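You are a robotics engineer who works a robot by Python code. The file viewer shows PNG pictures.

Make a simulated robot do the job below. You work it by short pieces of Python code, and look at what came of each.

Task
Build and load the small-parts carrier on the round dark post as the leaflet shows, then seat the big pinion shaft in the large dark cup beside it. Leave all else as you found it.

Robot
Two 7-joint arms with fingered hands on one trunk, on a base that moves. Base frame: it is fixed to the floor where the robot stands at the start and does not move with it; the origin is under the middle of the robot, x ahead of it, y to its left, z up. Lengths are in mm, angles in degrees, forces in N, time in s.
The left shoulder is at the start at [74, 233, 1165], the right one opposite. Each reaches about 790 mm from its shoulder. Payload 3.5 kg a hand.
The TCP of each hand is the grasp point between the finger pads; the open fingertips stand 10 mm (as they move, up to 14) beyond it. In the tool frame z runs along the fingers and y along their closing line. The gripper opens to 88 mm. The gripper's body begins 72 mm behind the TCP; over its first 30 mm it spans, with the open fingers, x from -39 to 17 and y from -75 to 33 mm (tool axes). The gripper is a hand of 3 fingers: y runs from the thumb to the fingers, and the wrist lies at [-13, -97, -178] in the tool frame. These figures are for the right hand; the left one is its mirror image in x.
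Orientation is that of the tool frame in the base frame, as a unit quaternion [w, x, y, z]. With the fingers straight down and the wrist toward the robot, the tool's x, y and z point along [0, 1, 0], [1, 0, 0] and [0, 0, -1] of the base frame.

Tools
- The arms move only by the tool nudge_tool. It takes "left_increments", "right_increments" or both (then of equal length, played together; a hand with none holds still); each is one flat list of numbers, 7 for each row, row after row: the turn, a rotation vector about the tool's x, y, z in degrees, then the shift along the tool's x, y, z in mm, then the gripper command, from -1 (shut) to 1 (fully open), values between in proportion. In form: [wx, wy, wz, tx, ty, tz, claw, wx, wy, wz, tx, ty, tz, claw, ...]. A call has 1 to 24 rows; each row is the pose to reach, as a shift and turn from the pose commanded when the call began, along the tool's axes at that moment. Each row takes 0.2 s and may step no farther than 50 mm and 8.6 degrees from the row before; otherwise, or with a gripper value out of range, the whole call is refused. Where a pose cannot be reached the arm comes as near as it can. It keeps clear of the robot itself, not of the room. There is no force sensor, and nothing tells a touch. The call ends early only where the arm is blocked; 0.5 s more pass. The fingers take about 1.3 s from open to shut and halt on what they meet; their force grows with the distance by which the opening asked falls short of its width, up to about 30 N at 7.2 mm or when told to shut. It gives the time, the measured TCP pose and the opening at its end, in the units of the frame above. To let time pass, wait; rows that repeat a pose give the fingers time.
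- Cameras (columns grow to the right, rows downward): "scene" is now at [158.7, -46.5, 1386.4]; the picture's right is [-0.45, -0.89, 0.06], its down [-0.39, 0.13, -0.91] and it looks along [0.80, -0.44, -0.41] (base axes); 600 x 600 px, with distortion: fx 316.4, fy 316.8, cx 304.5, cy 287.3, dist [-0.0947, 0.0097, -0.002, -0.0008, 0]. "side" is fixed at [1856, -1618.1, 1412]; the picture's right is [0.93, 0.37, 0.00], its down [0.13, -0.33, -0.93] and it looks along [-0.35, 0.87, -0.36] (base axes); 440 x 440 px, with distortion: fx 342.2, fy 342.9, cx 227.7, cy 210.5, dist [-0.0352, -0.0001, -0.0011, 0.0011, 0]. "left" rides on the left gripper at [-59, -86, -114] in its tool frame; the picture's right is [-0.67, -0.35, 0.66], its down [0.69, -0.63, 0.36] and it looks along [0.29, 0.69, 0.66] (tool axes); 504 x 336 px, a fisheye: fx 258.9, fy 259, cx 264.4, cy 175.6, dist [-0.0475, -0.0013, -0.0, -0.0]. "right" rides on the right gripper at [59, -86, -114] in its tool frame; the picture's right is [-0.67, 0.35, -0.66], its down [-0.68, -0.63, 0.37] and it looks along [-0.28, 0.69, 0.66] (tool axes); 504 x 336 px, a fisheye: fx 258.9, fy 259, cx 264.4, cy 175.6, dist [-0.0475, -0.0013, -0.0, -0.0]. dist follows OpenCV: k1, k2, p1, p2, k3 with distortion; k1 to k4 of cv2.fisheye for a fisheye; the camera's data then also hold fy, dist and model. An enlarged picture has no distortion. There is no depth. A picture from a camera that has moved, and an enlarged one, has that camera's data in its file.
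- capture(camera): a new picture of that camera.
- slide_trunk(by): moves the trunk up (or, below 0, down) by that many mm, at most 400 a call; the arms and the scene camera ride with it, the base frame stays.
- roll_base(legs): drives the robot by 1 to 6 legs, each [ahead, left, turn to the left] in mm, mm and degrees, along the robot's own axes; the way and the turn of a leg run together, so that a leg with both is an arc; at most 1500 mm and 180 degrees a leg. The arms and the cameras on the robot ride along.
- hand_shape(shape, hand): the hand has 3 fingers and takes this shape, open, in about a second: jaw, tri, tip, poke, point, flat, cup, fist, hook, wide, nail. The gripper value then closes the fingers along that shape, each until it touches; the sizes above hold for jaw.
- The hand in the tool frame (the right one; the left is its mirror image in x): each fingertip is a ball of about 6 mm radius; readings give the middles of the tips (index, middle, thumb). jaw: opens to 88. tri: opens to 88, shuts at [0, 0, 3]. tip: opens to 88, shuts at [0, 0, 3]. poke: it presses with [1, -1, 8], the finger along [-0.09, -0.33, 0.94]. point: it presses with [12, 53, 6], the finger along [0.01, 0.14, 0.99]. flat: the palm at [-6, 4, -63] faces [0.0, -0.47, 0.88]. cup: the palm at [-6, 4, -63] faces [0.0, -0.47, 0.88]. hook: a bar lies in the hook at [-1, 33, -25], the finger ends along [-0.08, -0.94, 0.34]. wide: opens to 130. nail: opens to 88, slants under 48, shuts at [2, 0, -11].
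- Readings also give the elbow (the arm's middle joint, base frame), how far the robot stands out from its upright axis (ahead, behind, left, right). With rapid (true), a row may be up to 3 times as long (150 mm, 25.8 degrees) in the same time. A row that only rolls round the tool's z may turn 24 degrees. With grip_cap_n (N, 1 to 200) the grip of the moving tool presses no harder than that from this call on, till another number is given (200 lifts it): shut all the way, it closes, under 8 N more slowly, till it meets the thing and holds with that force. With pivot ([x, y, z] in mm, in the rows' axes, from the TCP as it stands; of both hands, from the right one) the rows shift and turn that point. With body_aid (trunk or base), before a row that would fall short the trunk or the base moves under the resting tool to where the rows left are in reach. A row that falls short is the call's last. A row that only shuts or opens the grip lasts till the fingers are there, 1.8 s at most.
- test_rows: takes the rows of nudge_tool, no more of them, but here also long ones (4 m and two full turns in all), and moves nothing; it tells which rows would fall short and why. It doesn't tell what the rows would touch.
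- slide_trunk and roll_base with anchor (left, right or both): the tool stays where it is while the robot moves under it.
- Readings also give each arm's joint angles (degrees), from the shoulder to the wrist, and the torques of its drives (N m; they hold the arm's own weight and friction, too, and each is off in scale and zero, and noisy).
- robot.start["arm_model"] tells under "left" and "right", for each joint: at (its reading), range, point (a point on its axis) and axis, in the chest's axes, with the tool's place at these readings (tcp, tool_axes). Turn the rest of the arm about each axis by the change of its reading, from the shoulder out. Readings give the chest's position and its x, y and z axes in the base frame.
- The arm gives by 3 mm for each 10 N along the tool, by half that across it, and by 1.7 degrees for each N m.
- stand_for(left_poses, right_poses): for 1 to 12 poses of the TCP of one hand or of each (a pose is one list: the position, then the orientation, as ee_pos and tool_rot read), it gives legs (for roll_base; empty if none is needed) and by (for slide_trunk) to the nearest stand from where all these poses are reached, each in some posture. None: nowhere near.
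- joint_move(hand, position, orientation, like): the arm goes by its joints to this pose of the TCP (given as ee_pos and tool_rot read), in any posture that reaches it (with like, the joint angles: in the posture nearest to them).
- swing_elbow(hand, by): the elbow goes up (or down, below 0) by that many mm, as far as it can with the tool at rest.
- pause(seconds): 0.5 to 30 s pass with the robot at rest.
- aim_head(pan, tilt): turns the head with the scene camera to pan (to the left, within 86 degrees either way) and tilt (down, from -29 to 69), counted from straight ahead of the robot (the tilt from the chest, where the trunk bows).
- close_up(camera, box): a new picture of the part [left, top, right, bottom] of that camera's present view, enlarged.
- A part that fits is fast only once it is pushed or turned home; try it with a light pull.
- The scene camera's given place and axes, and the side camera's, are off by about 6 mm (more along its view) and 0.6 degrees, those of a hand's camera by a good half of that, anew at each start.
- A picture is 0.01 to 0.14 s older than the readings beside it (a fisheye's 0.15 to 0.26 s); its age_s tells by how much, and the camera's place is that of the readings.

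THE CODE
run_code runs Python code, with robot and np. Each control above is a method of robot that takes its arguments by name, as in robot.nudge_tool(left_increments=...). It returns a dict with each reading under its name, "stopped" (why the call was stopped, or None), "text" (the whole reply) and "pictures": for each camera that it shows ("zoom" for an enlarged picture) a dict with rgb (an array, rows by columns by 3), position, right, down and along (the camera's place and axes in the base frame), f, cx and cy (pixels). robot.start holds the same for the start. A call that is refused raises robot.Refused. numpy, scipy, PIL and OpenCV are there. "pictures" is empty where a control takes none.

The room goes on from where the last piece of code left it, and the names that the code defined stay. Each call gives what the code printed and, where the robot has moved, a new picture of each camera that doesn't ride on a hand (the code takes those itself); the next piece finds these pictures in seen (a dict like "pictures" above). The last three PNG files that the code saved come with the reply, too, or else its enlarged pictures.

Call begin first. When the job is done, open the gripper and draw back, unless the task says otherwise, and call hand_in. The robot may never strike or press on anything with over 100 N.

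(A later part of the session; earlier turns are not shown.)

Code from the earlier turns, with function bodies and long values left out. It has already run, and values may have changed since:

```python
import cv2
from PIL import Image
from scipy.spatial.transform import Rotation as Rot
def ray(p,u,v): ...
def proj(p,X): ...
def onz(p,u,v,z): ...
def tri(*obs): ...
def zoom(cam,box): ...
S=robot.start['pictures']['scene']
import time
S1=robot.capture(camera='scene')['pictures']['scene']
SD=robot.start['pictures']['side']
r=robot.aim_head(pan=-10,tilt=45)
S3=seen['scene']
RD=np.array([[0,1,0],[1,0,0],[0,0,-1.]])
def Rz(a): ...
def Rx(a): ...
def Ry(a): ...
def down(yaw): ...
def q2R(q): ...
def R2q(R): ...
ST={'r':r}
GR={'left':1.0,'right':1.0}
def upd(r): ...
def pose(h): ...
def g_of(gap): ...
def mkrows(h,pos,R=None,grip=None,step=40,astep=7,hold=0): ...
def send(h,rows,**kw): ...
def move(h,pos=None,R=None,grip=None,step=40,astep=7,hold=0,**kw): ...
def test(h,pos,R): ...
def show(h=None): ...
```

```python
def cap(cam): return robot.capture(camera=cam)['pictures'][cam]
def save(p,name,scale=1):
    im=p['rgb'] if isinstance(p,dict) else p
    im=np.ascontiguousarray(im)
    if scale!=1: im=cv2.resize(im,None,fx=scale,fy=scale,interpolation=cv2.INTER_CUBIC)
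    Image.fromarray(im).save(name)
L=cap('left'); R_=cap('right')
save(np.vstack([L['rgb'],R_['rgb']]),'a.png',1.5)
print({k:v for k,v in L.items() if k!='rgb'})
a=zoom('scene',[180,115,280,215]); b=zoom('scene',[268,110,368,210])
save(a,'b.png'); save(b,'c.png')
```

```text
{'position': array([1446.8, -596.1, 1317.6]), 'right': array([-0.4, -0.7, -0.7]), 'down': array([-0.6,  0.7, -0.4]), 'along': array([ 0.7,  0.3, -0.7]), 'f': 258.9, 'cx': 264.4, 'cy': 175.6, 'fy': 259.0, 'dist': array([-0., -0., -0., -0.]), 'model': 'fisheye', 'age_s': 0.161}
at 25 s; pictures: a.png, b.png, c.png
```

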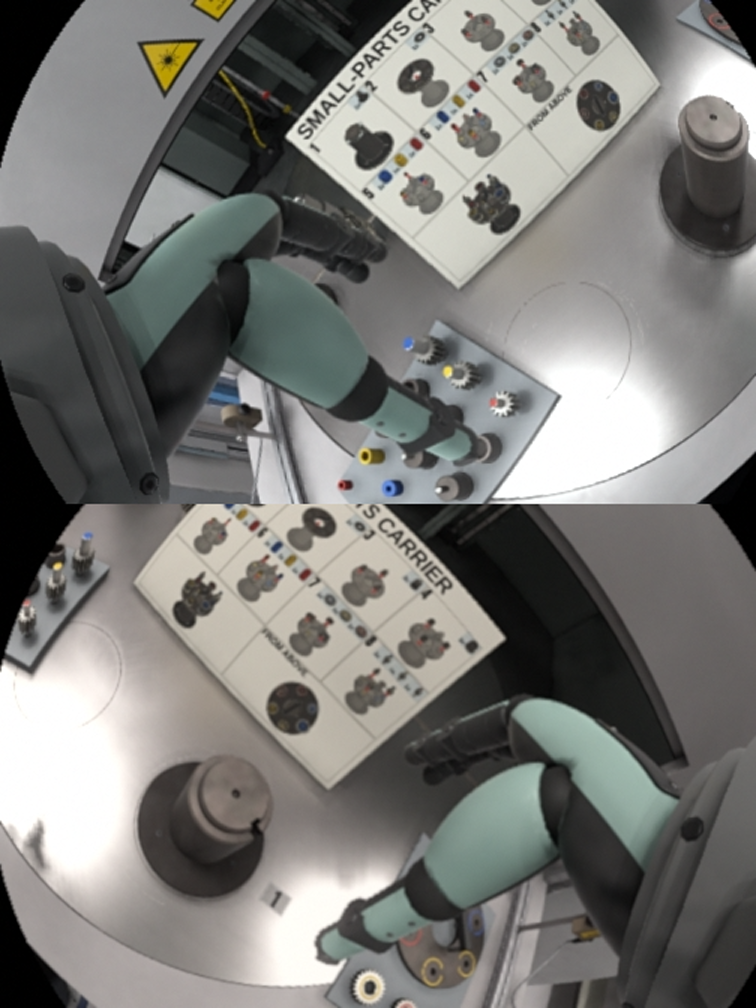

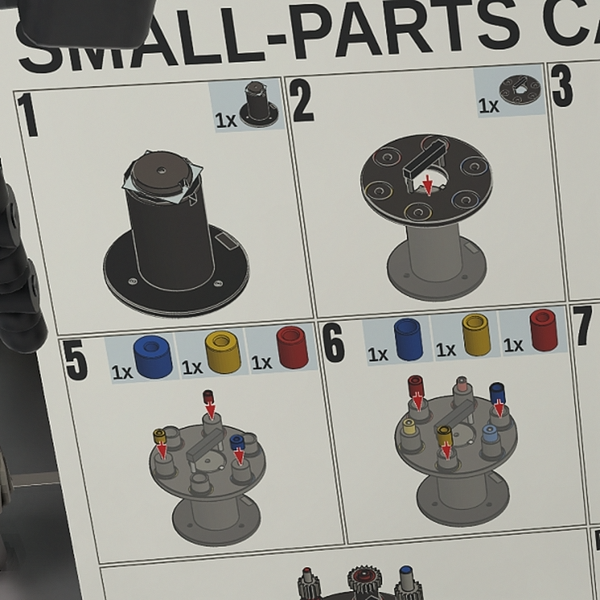

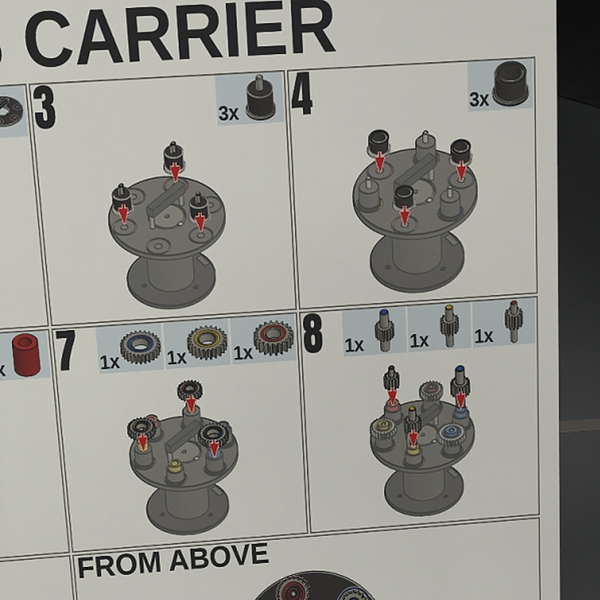

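```python
np.set_printoptions(precision=3,suppress=True,linewidth=150)
z=zoom('right',[90,150,200,260])
print({k:(v if k!='rgb' else v.shape) for k,v in z.items()})
print({k:(v if k!='rgb' else v.shape) for k,v in R_.items()})
z=zoom('right',[165,108,225,168])
z=zoom('left',[295,105,360,170])
for i in range(5):
    r=robot.pause(seconds=0.5); print(r['right_ee_pos'],r['right_tool_rot'],r['left_ee_pos'],r['robot x, y, heading'])
upd(r)
```

```text
{'position': array([1444.8, -795.2, 1315. ]), 'right': array([ 0.341, -0.677,  0.652]), 'down': array([-0.64 , -0.675, -0.367]), 'along': array([ 0.689, -0.292, -0.663]), 'f': 815.7, 'cx': 712.5, 'cy': 129.1, 'age_s': 0.178, 'rgb': (504, 504, 3)}
{'position': array([1444.8, -795.2, 1315. ]), 'right': array([ 0.341, -0.677,  0.652]), 'down': array([-0.64 , -0.675, -0.367]), 'along': array([ 0.689, -0.292, -0.663]), 'f': 258.9, 'cx': 264.4, 'cy': 175.6, 'fy': 259.0, 'dist': array([-0.048, -0.001, -0.   , -0.   ]), 'model': 'fisheye', 'age_s': 0.178, 'rgb': (336, 504, 3)}
[1529.4, -856.2, 1201.9] [-0.002, 0.712, 0.702, 0.0] [1531.7, -536.6, 1201.3] [1038.0, -635.5, -0.1]
[1528.7, -853.5, 1201.4] [-0.001, 0.712, 0.702, 0.0] [1532.0, -536.2, 1203.0] [1038.0, -635.5, -0.1]
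[1528.8, -853.5, 1201.3] [-0.001, 0.712, 0.702, 0.0] [1532.0, -536.4, 1202.8] [1038.0, -635.5, -0.1]
[1529.0, -853.6, 1201.2] [-0.001, 0.712, 0.702, 0.0] [1532.3, -536.4, 1202.7] [1038.0, -635.5, -0.1]
[1529.0, -853.6, 1201.2] [-0.001, 0.712, 0.702, 0.0] [1532.2, -536.4, 1202.7] [1038.0, -635.5, -0.1]
at 27 s; pictures: scene, side, 051_zoom.png, 052_zoom.png, 053_zoom.png
```

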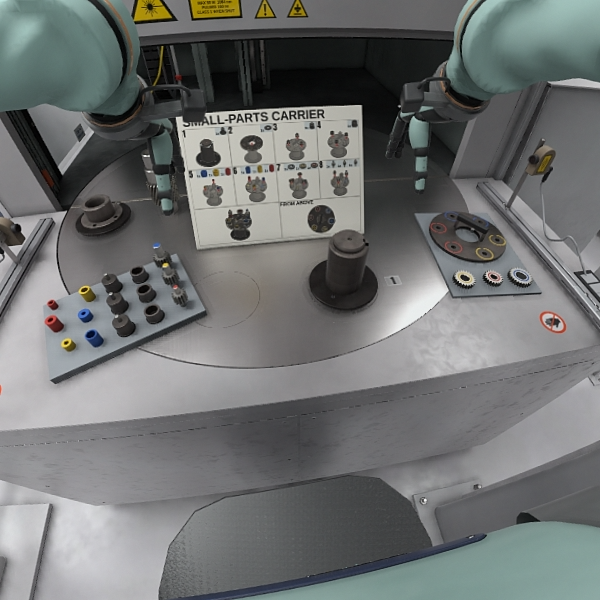

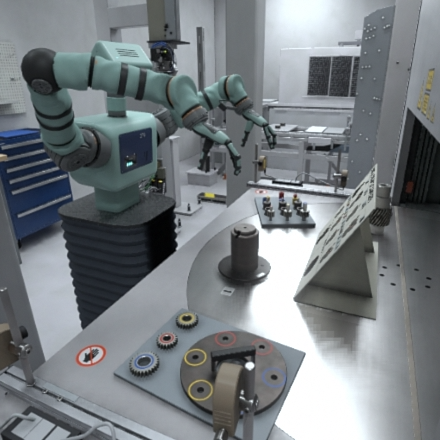

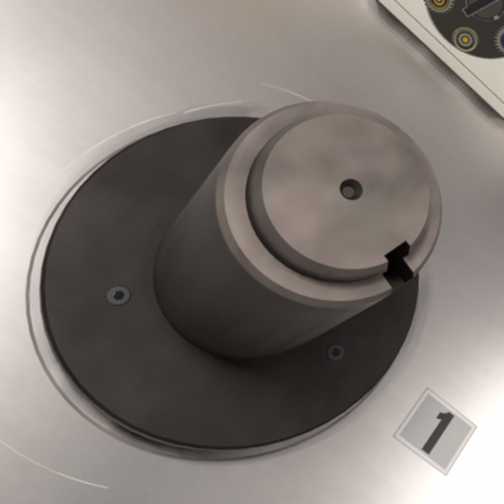

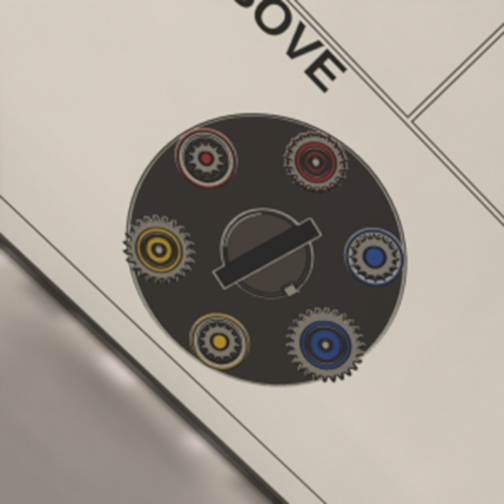

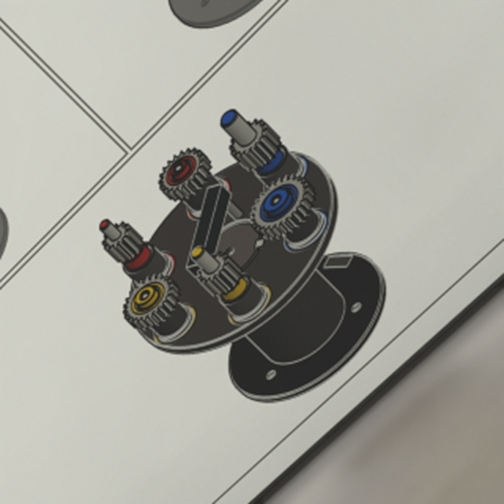

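```python
from scipy.optimize import least_squares
AM=robot.start['arm_model']
def chest(r=None):
    r=r or ST['r']; A=np.array(r['chest axes'],float).T
    U,_,Vt=np.linalg.svd(A); return np.array(r['chest position'],float),U@Vt
def fk(h,q,ch=None):
    m=AM[h]; c,A=ch or chest()
    R=np.eye(3);t=np.zeros(3);pts=[]
    for i in range(7):
        p=np.array(m['point'][i]);a=np.array(m['axis'][i]);a=a/np.linalg.norm(a)
        pts.append(c+A@(R@p+t))
        Ri=Rot.from_rotvec(a*np.radians(q[i]-m['at'][i])).as_matrix()
        t=t+R@(p-Ri@p);R=R@Ri
    return c+A@(R@np.array(m['tcp'])+t), A@R@np.array(m['tool_axes']).T, np.array(pts)
for h in ['left','right']:
    p,R,pts=fk(h,ST['r'][h+'_joint angles']); print(p,pose(h)[0],pts[3],ST['r'][h+'_elbow'])
def ik(h,pos,R,q0,ch=None,wq=1e-3):
    rg=np.array(AM[h]['range']); q0=np.clip(q0,rg[:,0]+1e-3,rg[:,1]-1e-3)
    def f(q):
        p,Rr,_=fk(h,q,ch); return np.r_[p-pos,5*np.degrees(Rot.from_matrix(Rr@R.T).as_rotvec()),wq*(q-q0)]
    s=least_squares(f,q0,bounds=(rg[:,0],rg[:,1]),max_nfev=60)
    return s.x,np.linalg.norm(s.fun[:6])
def postures(h,pos,R,n=14,ch=None,seed=0):
    rg=np.array(AM[h]['range']); rs=np.random.RandomState(seed); out=[]
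    for i in range(n):
        q,e=ik(h,np.array(pos,float),R,rs.uniform(rg[:,0],rg[:,1]),ch)
        if e<1: out.append((np.min(np.minimum(q-rg[:,0],rg[:,1]-q)),q,fk(h,q,ch)[2][3]))
    out.sort(key=lambda o:-o[0]); return out
t0=time.time()
for name,h,pos,yaw in [('plate','right',[1660,-1150,955],-25),('post','right',[1558,-802,1085],-10),('post','right',[1558,-802,1085],20),('gear','right',[1510,-1130,925],0),('tray','left',[1520,-330,940],0),('post','left',[1558,-802,1085],-30)]:
    print(name,h,yaw)
    for o in postures(h,pos,down(yaw),n=10): print('  %.0f'%o[0],np.round(o[1]),np.round(o[2]))
print(time.time()-t0)
```

```text
[1527.819 -535.165 1206.403] [1532.2 -536.4 1202.7] [1320.564 -256.517 1374.812] [1323.3, -256.4, 1376.3]
[1525.592 -853.512 1204.682] [1529.  -853.6 1201.2] [ 1201.778 -1034.662  1432.567] [1202.0, -1037.0, 1431.1]
plate right -25
  51 [ 49.  35.  17.  53.  37. -82.  29.] [ 1304. -1018.  1079.]
  49 [ 53.  26.  36.  53.  21. -84.  19.] [1322. -982. 1075.]
  47 [ 55.  24.  42.  53.  16. -83.  15.] [1328. -970. 1077.]
  38 [ 73.  15.  86.  54. -23. -71. -11.] [1370. -911. 1131.]
  22 [ 57.  21.  50.  53. 142.  82. 143.] [1337. -956. 1082.]
  21 [  88.   64. -122.   53.  -82.   31. -151.] [ 1314. -1068.  1259.]
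  8 [  57.   62.  -50.   53. -135.   60. -164.] [ 1283. -1092.  1168.]
  5 [  55.   60.  -42.   53. -141.   63. -167.] [ 1282. -1089.  1155.]
post right -10
  27 [  58.   39.  -30.  110.   88. -137.  110.] [ 1331. -1007.  1115.]
  23 [  98.   63.  -87.  111. -141.   87. -119.] [ 1322. -1045.  1313.]
  21 [ 128.   55. -126.  111. -121.   57.  -98.] [1306. -985. 1417.]
  12 [  85.   61.  -70.  111. -152.   99. -130.] [ 1327. -1052.  1262.]
  7 [ 49.  -4.   6. 109.  97. 157. 121.] [1303. -821. 1023.]
  7 [  49.   -3.    6.  109.   53. -157.   77.] [1304. -822. 1023.]
  6 [  78.   58.  -60.  111. -158.  106. -137.] [ 1329. -1051.  1233.]
  2 [  54.  -21.   22.  110.   18. -138.   44.] [1285. -739. 1043.]
  0 [  55.  -23.   24.  110.   14. -136.   40.] [1283. -729. 1047.]
post right 20
  35 [  56.   48.  -29.  109.   89. -107.   66.] [ 1312. -1047.  1132.]
  34 [ 113.   68. -110.  110. -114.   46. -137.] [ 1295. -1049.  1365.]
  22 [  88.   69.  -77.  110. -127.   67. -150.] [ 1301. -1077.  1286.]
  20 [  85.   68.  -73.  110. -128.   70. -152.] [ 1302. -1079.  1276.]
  16 [  48.   12.    3.  108.   82. -148.   62.] [1313. -903. 1030.]
  12 [ 49.   7.   7. 108. 132. 152. 112.] [1311. -875. 1026.]
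  6 [  66.   60.  -46.  109. -143.   90. -166.] [ 1308. -1074.  1196.]
  0 [ 138.   51. -147.  109.  -96.   16. -122.] [1287. -962. 1451.]
  0 [  61.  -23.   38.  109.   37. -147.   18.] [1298. -728. 1067.]
gear right 0
  52 [ 14.  41.  20.  92.  72. -93.  18.] [ 1150. -1076.  1008.]
  41 [  28.   18.   45.   93.   57. -114.    3.] [1220. -974.  974.]
  39 [  31.   16.   48.   93.   55. -115.    1.] [1230. -962.  975.]
  28 [  76.    5.  108.   94.    0. -104.  -56.] [1371. -859. 1126.]
  12 [ 35.  12.  54.  93. 152. 117.  97.] [1248. -942.  980.]
  12 [  62.   94.  -89.   94. -105.   23. -160.] [ 1174. -1158.  1261.]
  4 [  31.   90.  -49.   93. -112.   36. -168.] [ 1150. -1166.  1216.]
  3 [  29.   89.  -45.   93. -113.   37. -169.] [ 1148. -1167.  1211.]
  0 [  23.   86.  -37.   92. -116.   41. -172.] [ 1143. -1167.  1197.]
tray left 0
  30 [  19.   40.   -6.  114.   62. -102.   57.] [1183. -211. 1002.]
  30 [  22.    7.   17.  114.   49. -119.   33.] [1198. -358.  944.]
  29 [ 51.  79. -63. 115.  61. -63.  82.] [1224. -127. 1200.]
  12 [  54.   79.  -67.  116. -152.   62. -130.] [1227. -128. 1208.]
  11 [  51.   79.  -63.  115. -153.   63. -132.] [1224. -127. 1200.]
  11 [  95.   78. -119.  115. -153.   44. -101.] [1266. -160. 1300.]
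  9 [ 34. -14.  39. 115. 131. 119. 107.] [1230. -469.  968.]
  8 [  35.  -15.   40.  115.   30. -118.    6.] [1232. -474.  971.]
  6 [  34.   70.  -39.  115. -158.   75. -147.] [1205. -131. 1137.]
  0 [  44.  -23.   53.  115.   20. -114.   -8.] [1251. -516. 1001.]
post left -30
  35 [101.  12. -75.  68.  88. -76.  74.] [1383. -472. 1263.]
  33 [ 113.   13.  -94.   68. -113.   60. -139.] [1371. -483. 1319.]
  32 [ 126.   10. -115.   68.  -84.   42. -136.] [1341. -515. 1369.]
  31 [ 111.   13.  -90.   68. -117.   63. -141.] [1374. -480. 1309.]
  27 [ 86.   4. -51.  67.  74. -95.  71.] [1377. -485. 1189.]
  7 [  89.    6.  -56.   67. -157.   91. -162.] [1380. -480. 1204.]
  4 [ 72. -19. -12.  66. 147. 112. 159.] [1316. -560. 1114.]
  0 [  71.  -23.   -7.   66.   34. -112.   48.] [1305. -572. 1112.]
10.504321575164795
at 27 s; pictures: none, as the robot has not moved
```

```python
def colclear(pts):
    S_=np.vstack([np.linspace(pts[1],pts[3],8),np.linspace(pts[3],pts[5],8)])
    dx=np.maximum(np.maximum(995-S_[:,0],S_[:,0]-1162),0); dy=np.maximum(np.maximum(-1340-S_[:,1],S_[:,1]+1172),0)
    return np.min(np.hypot(dx,dy))-75
def sweep(h,pos,R,q0,dz=-30,n=14):
    rg=np.array(AM[h]['range']); q,e=ik(h,np.array(pos,float),R,np.array(q0,float),wq=0.02)
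    for k in range(n):
        p,Rr,pts=fk(h,q); print(np.round(q),np.round(pts[3]),'clear %.0f err %.1f'%(colclear(pts),np.linalg.norm(p-pos)))
        zt=pts[3][2]+dz; qq=np.clip(q,rg[:,0]+1e-3,rg[:,1]-1e-3)
        def f(x):
            p,Rr,pp=fk(h,x); return np.r_[p-pos,5*np.degrees(Rot.from_matrix(Rr@R.T).as_rotvec()),0.2*(pp[3][2]-zt),0.002*(x-qq)]
        q=least_squares(f,qq,bounds=(rg[:,0],rg[:,1]),max_nfev=60).x
sweep('right',[1600,-780,1200],down(10),ST['r']['right_joint angles'])
```

```text
[-66. 147.  87.  96. 107. -65.  65.] [ 1255. -1049.  1363.] clear 80 err 43.3
[-66. 147.  87.  96. 107. -65.  65.] [ 1255. -1049.  1363.] clear 80 err 43.3
[-66. 147.  87.  96. 107. -65.  65.] [ 1255. -1049.  1363.] clear 80 err 43.3
[-66. 147.  87.  96. 107. -65.  65.] [ 1255. -1049.  1363.] clear 80 err 43.3
[-66. 147.  87.  96. 107. -65.  65.] [ 1255. -1049.  1363.] clear 80 err 43.3
[-66. 147.  87.  96. 107. -65.  65.] [ 1255. -1049.  1363.] clear 80 err 43.3
[-66. 147.  87.  96. 107. -65.  65.] [ 1255. -1049.  1363.] clear 80 err 43.3
[-66. 147.  87.  96. 107. -65.  65.] [ 1255. -1049.  1363.] clear 80 err 43.3
[-66. 147.  87.  96. 107. -65.  65.] [ 1255. -1049.  1363.] clear 80 err 43.3
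[-66. 147.  87.  96. 107. -65.  65.] [ 1255. -1049.  1363.] clear 80 err 43.3
[-66. 147.  87.  96. 107. -65.  65.] [ 1255. -1049.  1363.] clear 80 err 43.3
[-66. 147.  87.  96. 107. -65.  65.] [ 1255. -1049.  1363.] clear 80 err 43.3
[-66. 147.  87.  96. 107. -65.  65.] [ 1255. -1049.  1363.] clear 80 err 43.3
[-66. 147.  87.  96. 107. -65.  65.] [ 1255. -1049.  1363.] clear 80 err 43.3
at 27 s; pictures: none, as the robot has not moved
```

```python
zp=zoom('scene',[420,195,520,295]); zq=zoom('scene',[300,215,400,315])
save(zp,'a.png'); save(zq,'b.png')
for yaw in [-60,-80,-100]:
    print('post right',yaw)
    for o in postures('right',[1558,-802,1085],down(yaw),n=14): print('  %.0f'%o[0],np.round(o[1]),np.round(o[2]))
print('post left -100')
for o in postures('left',[1558,-802,1085],down(-100),n=10): print('  %.0f'%o[0],np.round(o[1]),np.round(o[2]))
```

```text
post right -60
  35 [ 115.   46. -107.   96. -129.  107.  -85.] [1351. -949. 1366.]
  31 [ 112.   46. -103.   96. -133.  111.  -87.] [1354. -955. 1355.]
  6 [  97.   47.  -83.   96. -158.  133. -104.] [1365. -977. 1294.]
  5 [ 58. -18.  12.  95.  51. 159. 149.] [1300. -743. 1056.]
  3 [  58.  -20.   14.   95.    4. -154.  103.] [1297. -736. 1058.]
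  2 [  85.   44.  -65.   96.  129. -160. -170.] [1369. -980. 1235.]
  1 [  95.   47.  -80.   96. -163.  137. -107.] [1366. -979. 1284.]
  1 [  59.  -22.   17.   95.   -5. -147.   95.] [1292. -724. 1063.]
  0 [  59.  -23.   18.   95.   -7. -146.   94.] [1291. -722. 1064.]
post right -80
  38 [ 115.   40. -109.   86. -124.  118.  -79.] [1361. -921. 1360.]
  32 [ 119.   38. -115.   86. -116.  111.  -76.] [1356. -909. 1376.]
  10 [  99.   42.  -85.   86.  138. -146. -162.] [1374. -949. 1295.]
  6 [ 102.   42.  -89.   86.  136. -140. -166.] [1372. -946. 1308.]
  0 [ 65. -23.  22.  85.  34. 162. 161.] [1304. -718. 1084.]
  0 [  97.   42.  -82.   86. -164.  149. -102.] [1375. -950. 1288.]
  0 [  65.  -23.   23.   85.   -3. -160.  124.] [1303. -717. 1085.]
  0 [  65.  -23.   23.   85.   -3. -160.  124.] [1303. -717. 1085.]
  0 [  65.  -23.   23.   85.   -3. -160.  124.] [1303. -717. 1085.]
post right -100
  28 [ 109.   37. -102.   75. -132.  136.  -78.] [1374. -910. 1331.]
  20 [ 123.   30. -127.   74.  -98.  111.  -69.] [1356. -864. 1383.]
  17 [ 104.   37.  -93.   75. -147.  147.  -86.] [1378. -920. 1309.]
  17 [ 125.   29. -130.   74.  -93.  108.  -69.] [1353. -856. 1388.]
  12 [ 104.   37.  -93.   75.  152. -147. -147.] [1378. -920. 1310.]
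  0 [ 132.  -23.  147.   74.    5.   90. -114.] [1286. -649. 1317.]
post left -100
  23 [107.   1. -94.  25. -55.  80.  93.] [1362. -531. 1268.]
  23 [101.   0. -65.  25. 141. -87. -34.] [1364. -528. 1248.]
  0 [ 103.  -23.   77.   25.   13. -111.  -40.] [1330. -585. 1232.]
  0 [ 112.   -0. -117.   25. -164.  -78.  -48.] [1356. -539. 1281.]
  0 [ 95. -17.  29.  25. 164. 111.  78.] [1342. -566. 1217.]
at 27 s; pictures: a.png, b.png
```

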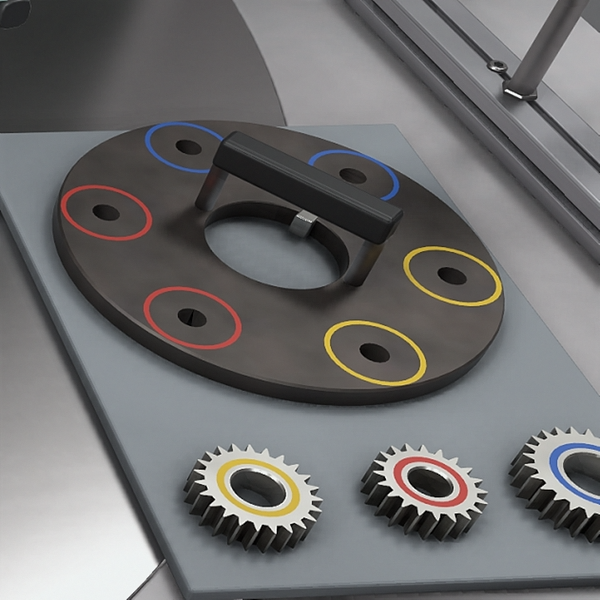

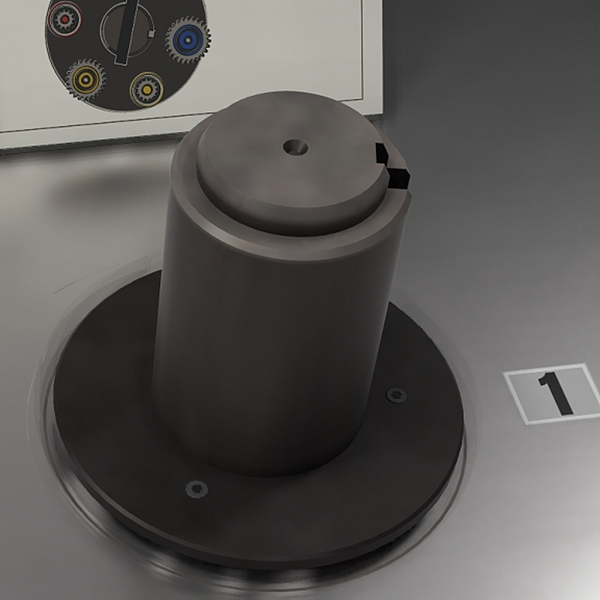

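```python
move('right',[1520,-857,1270],down(-10))
upd(robot.roll_base(legs=[[0,170,0]])); show()
p,R=pose('right')
tgt=np.array([1560,-760,1250.])
q,e=ik('right',tgt,down(-10),np.array([112,60,-105,105,-130,70,-110.]),wq=0.01); print(q,e)
q0=np.array(ST['r']['right_joint angles'])
for s in np.linspace(0,1,9):
    pp,Rr,pts=fk('right',q0+(q-q0)*s); print(np.round(pp),np.round(pts[3]),round(colclear(pts)))
```

```text
left [1532.2 -361.  1202.9] yaw -0.2 z [-0.001, -0.001, -1.0] gap 87.4 elbow [1321.8, -84.4, 1371.9] q [112.6, 59.7, -81.0, 109.0, 108.7, -94.2, 104.6]
right [1521.  -683.5 1271.9] yaw -10.0 z [-0.003, -0.003, -1.0] gap 87.7 elbow [1196.2, -856.5, 1444.3] q [-30.8, 146.7, 57.5, 98.0, 127.6, -78.2, 81.5]
base [1041.0, -458.6, 0.0] out [557.0, 240.0, 443.0, 472.0] chest [1032.2, -460.4, 1220.4] t 30.4
[ 125.388   81.968 -102.086   99.985 -112.709   82.509 -150.384] 0.0020212581055961527
[1518. -683. 1273.] [1194. -855. 1443.] 243
[1560. -806. 1386.] [1135. -888. 1446.] 209
[1553. -903. 1481.] [1093. -922. 1423.] 175
[1539. -943. 1526.] [1077. -953. 1386.] 144
[1546. -914. 1518.] [1089. -974. 1349.] 123
[1563. -828. 1461.] [1124. -981. 1326.] 116
[1567. -737. 1368.] [1168. -972. 1326.] 125
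[1560. -708. 1275.] [1206. -949. 1351.] 152
[1560. -760. 1250.] [1225. -915. 1397.] 190
at 30 s; pictures: scene, side
```

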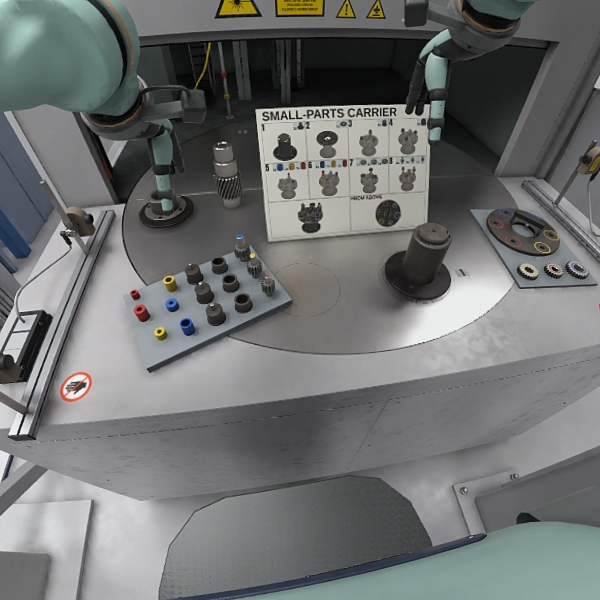

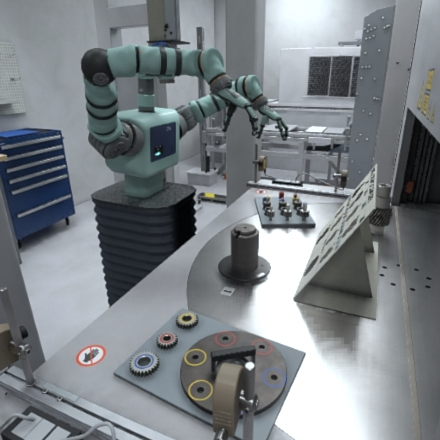

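```python
try:
    upd(robot.joint_move(hand='right',position=[1560,-720,1260],orientation=R2q(down(-10)),like=[120,70,-100,100,-115,80,-140]))
except robot.Refused as e: print('refused',e)
show()
```

```text
left [1532.4 -363.7 1203.2] yaw -0.2 z [-0.003, 0.0, -1.0] gap 87.4 elbow [1319.5, -85.4, 1376.9] q [112.5, 59.6, -81.0, 109.1, 108.6, -94.1, 104.6]
right [1560.1 -720.1 1260. ] yaw -10.0 z [-0.001, 0.004, -1.0] gap 87.8 elbow [1240.5, -899.0, 1403.6] q [125.2, 77.5, -97.9, 100.9, -114.9, 87.2, -146.4]
base [1041.0, -458.8, 0.0] out [584.0, 240.0, 441.0, 515.0] chest [1031.7, -462.0, 1221.5] t 35.2
at 35 s; pictures: scene, side
```

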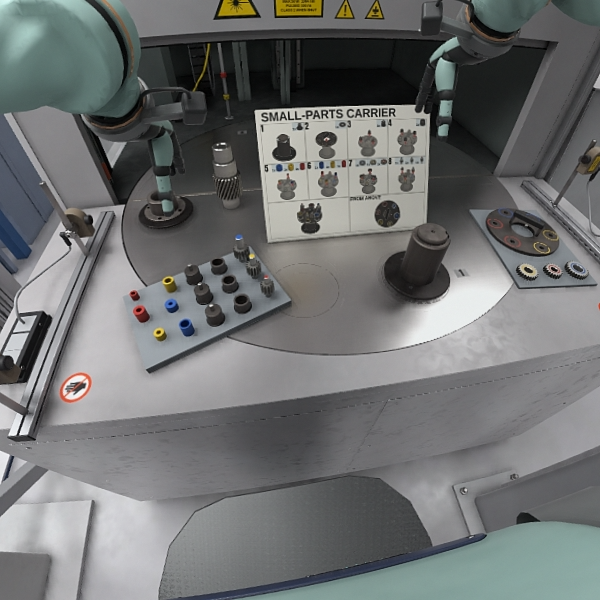

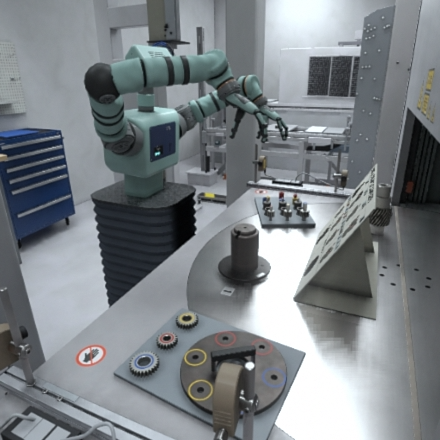

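```python
REF=[zoom('scene',b) for b in ([250,95,440,255],[250,100,350,200],[335,100,435,200],[255,150,355,250],[335,145,435,245])]
zcup=zoom('scene',[130,125,255,250]); ztr=zoom('scene',[115,215,295,385])
save(REF[0],'a.png'); save(zcup,'b.png')
move('right',[1560,-640,1220],down(-10))
upd(robot.roll_base(legs=[[0,-170,0]])); show()
```

```text
move err right [ 1.2 -1.4  2.6] [ 0.396 -0.116  0.139]
left [1532.3 -534.8 1203.3] yaw -0.2 z [-0.003, 0.003, -1.0] gap 87.4 elbow [1321.5, -255.9, 1372.8] q [112.5, 59.6, -81.0, 109.1, 108.6, -94.2, 104.7]
right [1559.3 -812.2 1217.4] yaw -10.1 z [-0.002, -0.004, -1.0] gap 87.8 elbow [1286.1, -1031.6, 1406.3] q [122.6, 66.9, -96.9, 104.5, -119.6, 86.7, -131.4]
base [1041.7, -631.8, -0.1] out [584.0, 242.0, 440.0, 474.0] chest [1032.2, -633.5, 1221.1] t 38.2
at 38 s; pictures: scene, side, a.png, b.png
```

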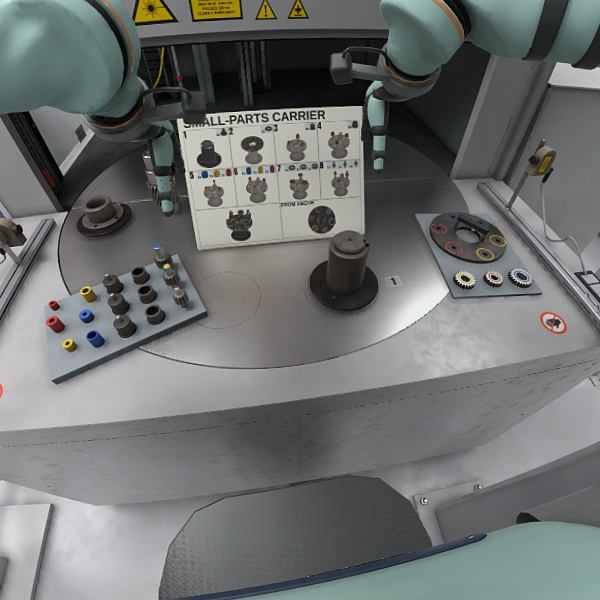

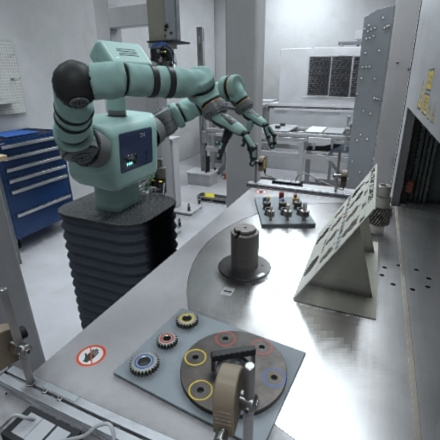

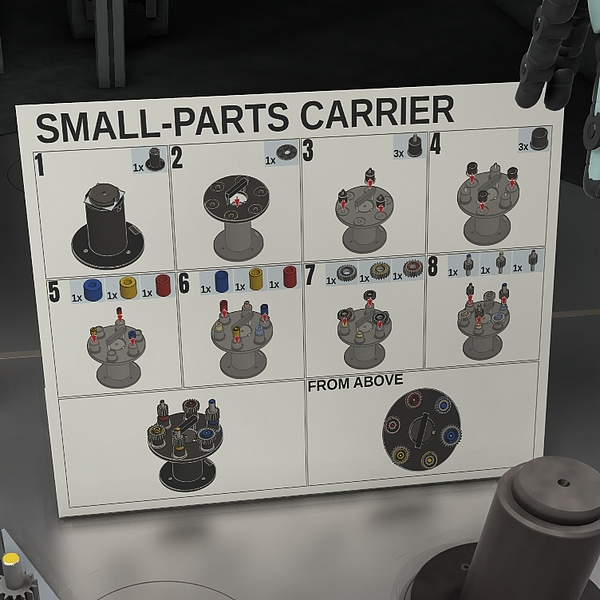

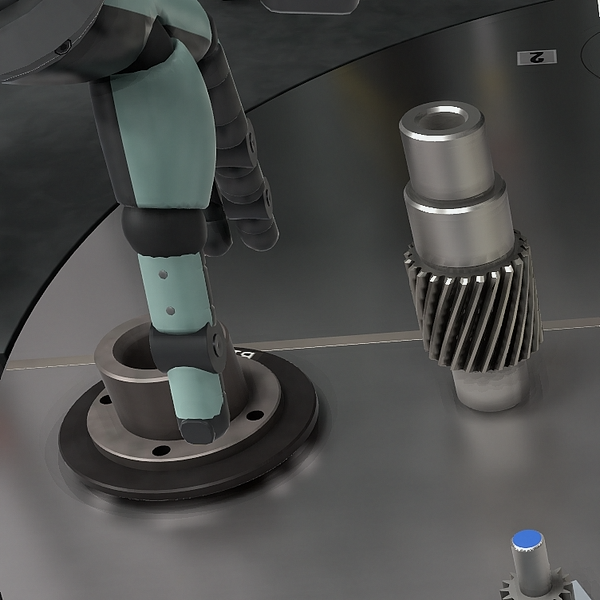

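```python
CMD={}
def sync(h):
    CMD[h]=pose(h)
def mkrows(h,pos,R=None,grip=None,step=40,astep=7,hold=0):
    p0,R0=CMD[h]
    d=R0.T@(np.array(pos,float)-p0); w=Rot.from_matrix(R0.T@R).as_rotvec(degrees=True)
    n=int(max(1,np.ceil(np.linalg.norm(d)/step),np.ceil(np.linalg.norm(w)/astep)))
    g=GR[h] if grip is None else grip
    rows=[[*(w*k/n),*(d*k/n),g] for k in range(1,n+1)]
    return rows+[rows[-1]]*hold
def send(h,rows,**kw):
    flat=[float(x) for row in rows for x in row]
    r=robot.nudge_tool(**{h+'_increments':flat},**kw); GR[h]=rows[-1][6]
    upd(r); p0,R0=CMD[h]; w=np.array(rows[-1][:3]); d=np.array(rows[-1][3:6])
    CMD[h]=(p0+R0@d,R0@Rot.from_rotvec(w,degrees=True).as_matrix())
    if r.get('stopped'): print(r['text'].split('\nt:')[0][:400]); sync(h)
    return r
def move(h,pos=None,R=None,grip=None,step=40,astep=7,hold=0,tol=4,**kw):
    p0,R0=CMD[h]
    if R is None: R=R0
    if pos is None: pos=p0
    while True:
        rows=mkrows(h,pos,R,grip,step,astep,hold)
        if len(rows)<=24: r=send(h,rows,**kw); break
        r=send(h,rows[:20],**kw)
        if r.get('stopped'): break
    p,Rn=pose(h)
    e=np.array(pos)-p; ea=np.degrees(Rot.from_matrix(R@Rn.T).as_rotvec())
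    if np.linalg.norm(e)>tol or np.linalg.norm(ea)>1.5: print('move err',h,e,ea)
    if h=='right':
        c=colclear(fk('right',r['right_joint angles'])[2])
        if c<40: print('COLUMN clearance',c)
    return r
def rel(h,d,**kw): return move(h,CMD[h][0]+np.array(d,float),**kw)
def rest(s=0.5): return upd(robot.pause(seconds=s))
sync('left');sync('right')
LO=np.array([1755,-498,905.]); LU=np.array([-10,-414,0.]); LU/=np.linalg.norm(LU); LV=np.array([115,-3,267.]); LV-=LU*(LV@LU); LV/=np.linalg.norm(LV)
def leafshots(cam,nt=2):
    p=cap(cam); H,W=p['rgb'].shape[:2]; out=[p]
    for s0,t0,s1,t1 in [(0,0,210,150),(205,0,415,150),(0,140,210,295),(205,140,415,295)]:
        g=np.array([LO+LU*s+LV*t for s in np.linspace(s0,s1,6) for t in np.linspace(t0,t1,6)])
        c=(g-p['position'])@p['along']/np.linalg.norm(g-p['position'],axis=1)
        uv=proj(p,g); ok=(c>0.55)&(uv[:,0]>2)&(uv[:,0]<W-2)&(uv[:,1]>2)&(uv[:,1]<H-2)
        if ok.sum()<8: continue
        lo=uv[ok].min(0);hi=uv[ok].max(0)
        try: out.append(zoom(cam,[*lo,*hi]))
        except robot.Refused as e: print(e)
    return out
VIEWS=[]
def tiltR(yaw,tx,ty): return Rx(tx)@Ry(ty)@down(yaw)
move('left',[1500,-380,1200],down(0))
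t0=time.time()
for pos,yaw,tx,ty in [([1560,-812,1200],-10,0,0),([1600,-850,1130],0,0,0),([1620,-760,1140],-25,0,0),([1550,-700,1150],-45,0,0),([1600,-700,1220],-60,0,-10),([1520,-760,1130],-20,10,-20),([1560,-880,1150],15,-10,-15),([1640,-860,1230],-5,10,10),([1540,-830,1130],-30,20,0),([1580,-780,1200],-35,-15,-15),([1640,-800,1130],-10,0,-10),([1560,-812,1200],-10,0,0)]:
    r=move('right',pos,tiltR(yaw,tx,ty)); rest()
    VIEWS.append(dict(cam='right',pics=leafshots('right'),cmd=CMD['right'],read=pose('right')))
    print(np.round(CMD['right'][0]-pose('right')[0],1),ST['r']['right_elbow'],ST['r']['right_joint angles'],len(VIEWS[-1]['pics']))
    if colclear(fk('right',r['right_joint angles'])[2])<40: break
print(time.time()-t0)
save(np.vstack([np.hstack([v['pics'][0]['rgb'][::2,::2] for v in VIEWS[i:i+4]]) for i in (0,4,8)]),'a.png')
```

```text
move err left [ 4.4 -0.1 -1.6] [ 0.243  0.081 -0.162]
[ 0.2 -1.7  0.4] [1285.7, -1031.8, 1397.4] [120.4, 67.1, -97.1, 106.0, -121.1, 84.7, -128.8] 5
[-1.6  0.   1.6] [1294.6, -1054.8, 1349.4] [107.8, 69.1, -97.1, 101.0, -120.6, 67.5, -137.4] 5
[-1.1 -0.6 -0.3] [1348.7, -950.9, 1370.5] [115.0, 47.1, -100.2, 88.0, -126.9, 88.8, -114.8] 5
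[-0.2 -2.7 -1.1] [1346.1, -888.2, 1400.8] [123.1, 36.7, -101.5, 91.4, -124.7, 108.7, -95.8] 5
[-0.4 -1.8 -2.3] [1336.1, -848.5, 1421.8] [129.0, 30.5, -105.5, 73.5, -125.0, 115.0, -95.7] 5
[ 1.4 -0.6 -1.1] [1306.9, -1018.2, 1388.0] [118.8, 61.9, -105.9, 131.0, -156.6, 89.1, -73.6] 5
COLUMN clearance 34.60966494445417
[ 1.1  0.2 -0.3] [1233.8, -1088.4, 1386.3] [123.5, 81.2, -115.8, 119.9, -134.1, 53.7, -135.0] 5
34.41317939758301
Traceback (most recent call last):
  File "code21", line 59, in <module>
    save(np.vstack([np.hstack([v['pics'][0]['rgb'][::2,::2] for v in VIEWS[i:i+4]]) for i in (0,4,8)]),'a.png')
                    ~~~~~~~~~^^^^^^^^^^^^^^^^^^^^^^^^^^^^^^^^^^^^^^^^^^^^^^^^^^^^^^
ValueError: need at least one array to concatenate
at 55 s; pictures: scene, side, 124_zoom.png, 125_zoom.png, 126_zoom.png
```

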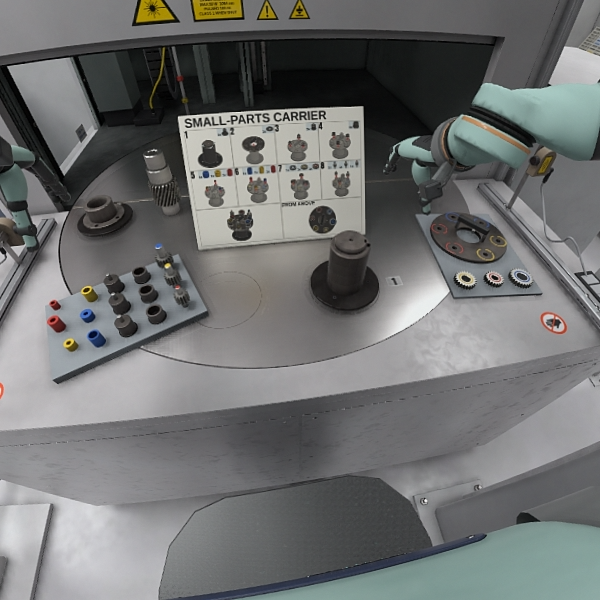

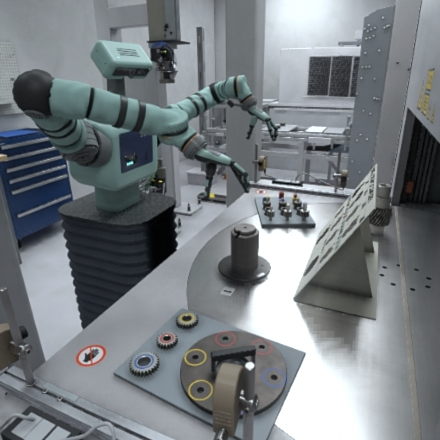

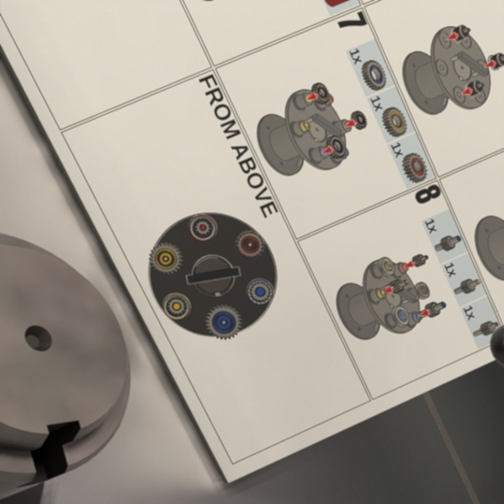

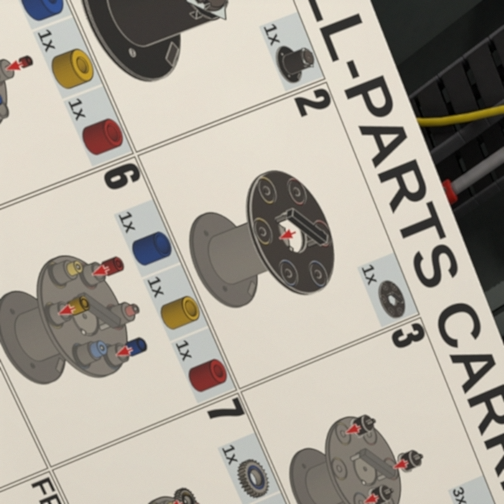

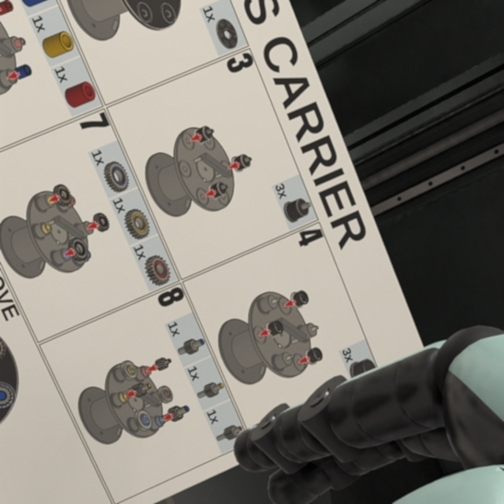

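```python
def predict(h,pos,R,n=6,q=None,start=None):
    q=np.array(ST['r'][h+'_joint angles'] if q is None else q,float); p0,R0=start or CMD[h]
    w=Rot.from_matrix(R0.T@R).as_rotvec(); cl=1e9; em=0
    for k in range(1,n+1):
        q,e=ik(h,p0+(np.array(pos)-p0)*k/n,R0@Rot.from_rotvec(w*k/n).as_matrix(),q,wq=0.05)
        pts=fk(h,q)[2]; cl=min(cl,colclear(pts)); em=max(em,e)
    return dict(clear=round(cl),endclear=round(colclear(pts)),err=round(em,1),q=np.round(q),elbow=np.round(pts[3]))
def blank(): save(np.zeros((8,8,3),np.uint8),'a.png')
for pos,yaw,tx,ty in [([1640,-860,1200],-10,10,10),([1540,-800,1130],-35,15,0),([1600,-740,1200],-40,-15,-15),([1640,-780,1130],-15,0,-10),([1560,-812,1200],-10,0,0)]:
    pr=predict('right',pos,tiltR(yaw,tx,ty))
    if pr['endclear']<60 or pr['err']>2: print('skip',pr); continue
    r=move('right',pos,tiltR(yaw,tx,ty)); rest()
    VIEWS.append(dict(cam='right',pics=leafshots('right'),cmd=CMD['right'],read=pose('right')))
    print(np.round(CMD['right'][0]-pose('right')[0],1),ST['r']['right_elbow'],pr['elbow'],len(VIEWS[-1]['pics']))
print(predict('right',[1620,-1000,1200],down(-30)))
blank()
```

```text
[-1.4 -2.1  0. ] [1311.7, -1008.9, 1394.3] [ 1312. -1007.  1387.] 5
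[ 1.   0.2 -0.6] [1283.2, -1015.1, 1415.9] [ 1289. -1018.  1409.] 5
[-0.1 -2.9 -1. ] [1303.1, -849.6, 1454.8] [1305. -846. 1456.] 5
[-1.2 -1.4  0.8] [1326.7, -954.5, 1407.6] [1328. -952. 1406.] 5
[-0.2  0.4 -0.9] [1261.2, -1006.0, 1445.3] [ 1264. -1005.  1444.] 5
{'clear': 82, 'endclear': 82, 'err': np.float64(0.0), 'q': array([ 130.,   71., -127.,   84., -105.,   70., -135.]), 'elbow': array([ 1257., -1047.,  1413.])}
at 65 s; pictures: scene, side, a.png
```

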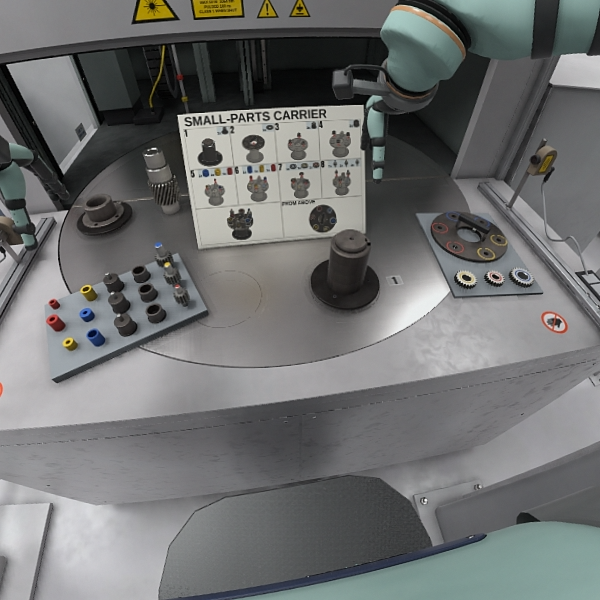

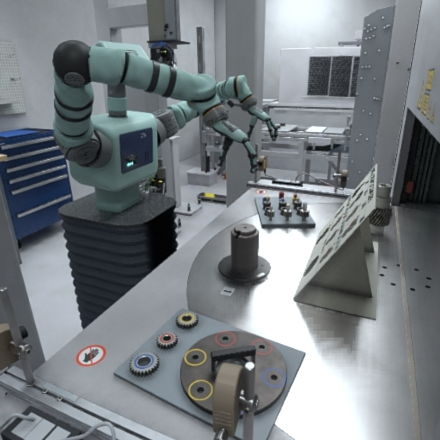

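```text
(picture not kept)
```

```python
move('right',[1640,-1010,1190],down(-35))
for pos,yaw,tx,ty in [([1550,-450,1120],0,0,0),([1600,-560,1080],10,0,0),([1600,-650,1140],0,0,-10),([1560,-720,1130],-15,0,0),([1580,-760,1150],-30,-10,0),([1620,-620,1200],20,10,-10),([1520,-560,1100],30,-15,-20),([1600,-480,1100],-25,15,0),([1640,-560,1150],-10,-15,10),([1540,-400,1070],-20,0,-15),([1560,-600,1100],15,0,0),([1520,-420,1150],0,0,0)]:
    pr=predict('left',pos,tiltR(yaw,tx,ty))
    if pr['err']>2: print('skip',pr); continue
    r=move('left',pos,tiltR(yaw,tx,ty)); rest()
    VIEWS.append(dict(cam='left',pics=leafshots('left'),cmd=CMD['left'],read=pose('left')))
    print(np.round(CMD['left'][0]-pose('left')[0],1),ST['r']['left_elbow'],ST['r']['left_joint angles'],len(VIEWS[-1]['pics']))
save(np.vstack([np.hstack([v['pics'][0]['rgb'][::2,::2] for v in VIEWS[-12:][i:i+4]]) for i in (0,4,8)]),'a.png')
```

```text
[ 0.8 -1.7  0.1] [1297.3, -191.3, 1317.4] [96.5, 70.7, -80.6, 115.0, 92.8, -82.9, 96.1] 4
move err left [ 0.7 -4.1 -2.6] [ 0.235  0.102 -0.066]
[ 0.7 -4.  -2.6] [1372.6, -303.7, 1302.0] [99.5, 44.8, -85.5, 95.4, 90.9, -90.6, 114.5] 4
move err left [ 2.5 -4.3 -2.3] [0.154 0.22  0.095]
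[ 1.8 -3.4 -0.2] [1378.5, -362.7, 1329.0] [108.4, 36.2, -84.4, 92.9, 87.0, -90.0, 113.4] 5
move err left [ 2.9 -2.1 -2.7] [ 0.252  0.049 -0.298]
[ 2.7 -2.  -2.7] [1383.9, -401.7, 1318.1] [108.0, 27.9, -79.1, 85.6, 96.4, -86.3, 96.4] 5
move err left [ 1.7 -2.4 -3.1] [ 0.175  0.011 -0.39 ]
[ 1.4 -2.5 -2.8] [1390.6, -398.8, 1288.1] [101.6, 26.0, -70.0, 78.2, 92.1, -71.5, 73.0] 5
[ 1.3 -1.5 -2.3] [1363.2, -406.4, 1366.7] [118.5, 29.9, -89.1, 77.7, 103.6, -109.0, 123.8] 5
skip {'clear': 534, 'endclear': 575, 'err': np.float64(3.4), 'q': array([  67.,   36.,  -49.,  123.,   88., -150.,  172.]), 'elbow': array([1362., -291., 1136.])}
[ 1.8 -2.6 -2.4] [1344.1, -237.2, 1294.1] [95.0, 58.0, -77.4, 97.8, 96.5, -83.2, 60.0] 4
[-1.  -3.3 -1.4] [1368.6, -283.6, 1286.2] [95.8, 48.2, -70.1, 75.7, 112.5, -76.4, 65.6] 5
[ 3.1 -0.6 -1.9] [1232.8, -129.7, 1271.0] [73.5, 85.2, -70.2, 126.4, 62.7, -55.9, 72.8] 4
move err left [ 3.8 -2.5 -3.5] [ 0.322  0.042 -0.205]
[ 4.7 -0.7 -3.1] [1378.1, -333.8, 1307.0] [102.1, 39.8, -80.1, 99.7, 100.1, -107.4, 131.9] 4
[ 3.3 -2.4 -1.6] [1266.7, -161.2, 1308.3] [90.6, 78.7, -66.5, 121.3, 100.8, -91.7, 94.4] 4
at 92 s; pictures: scene, side, a.png
```

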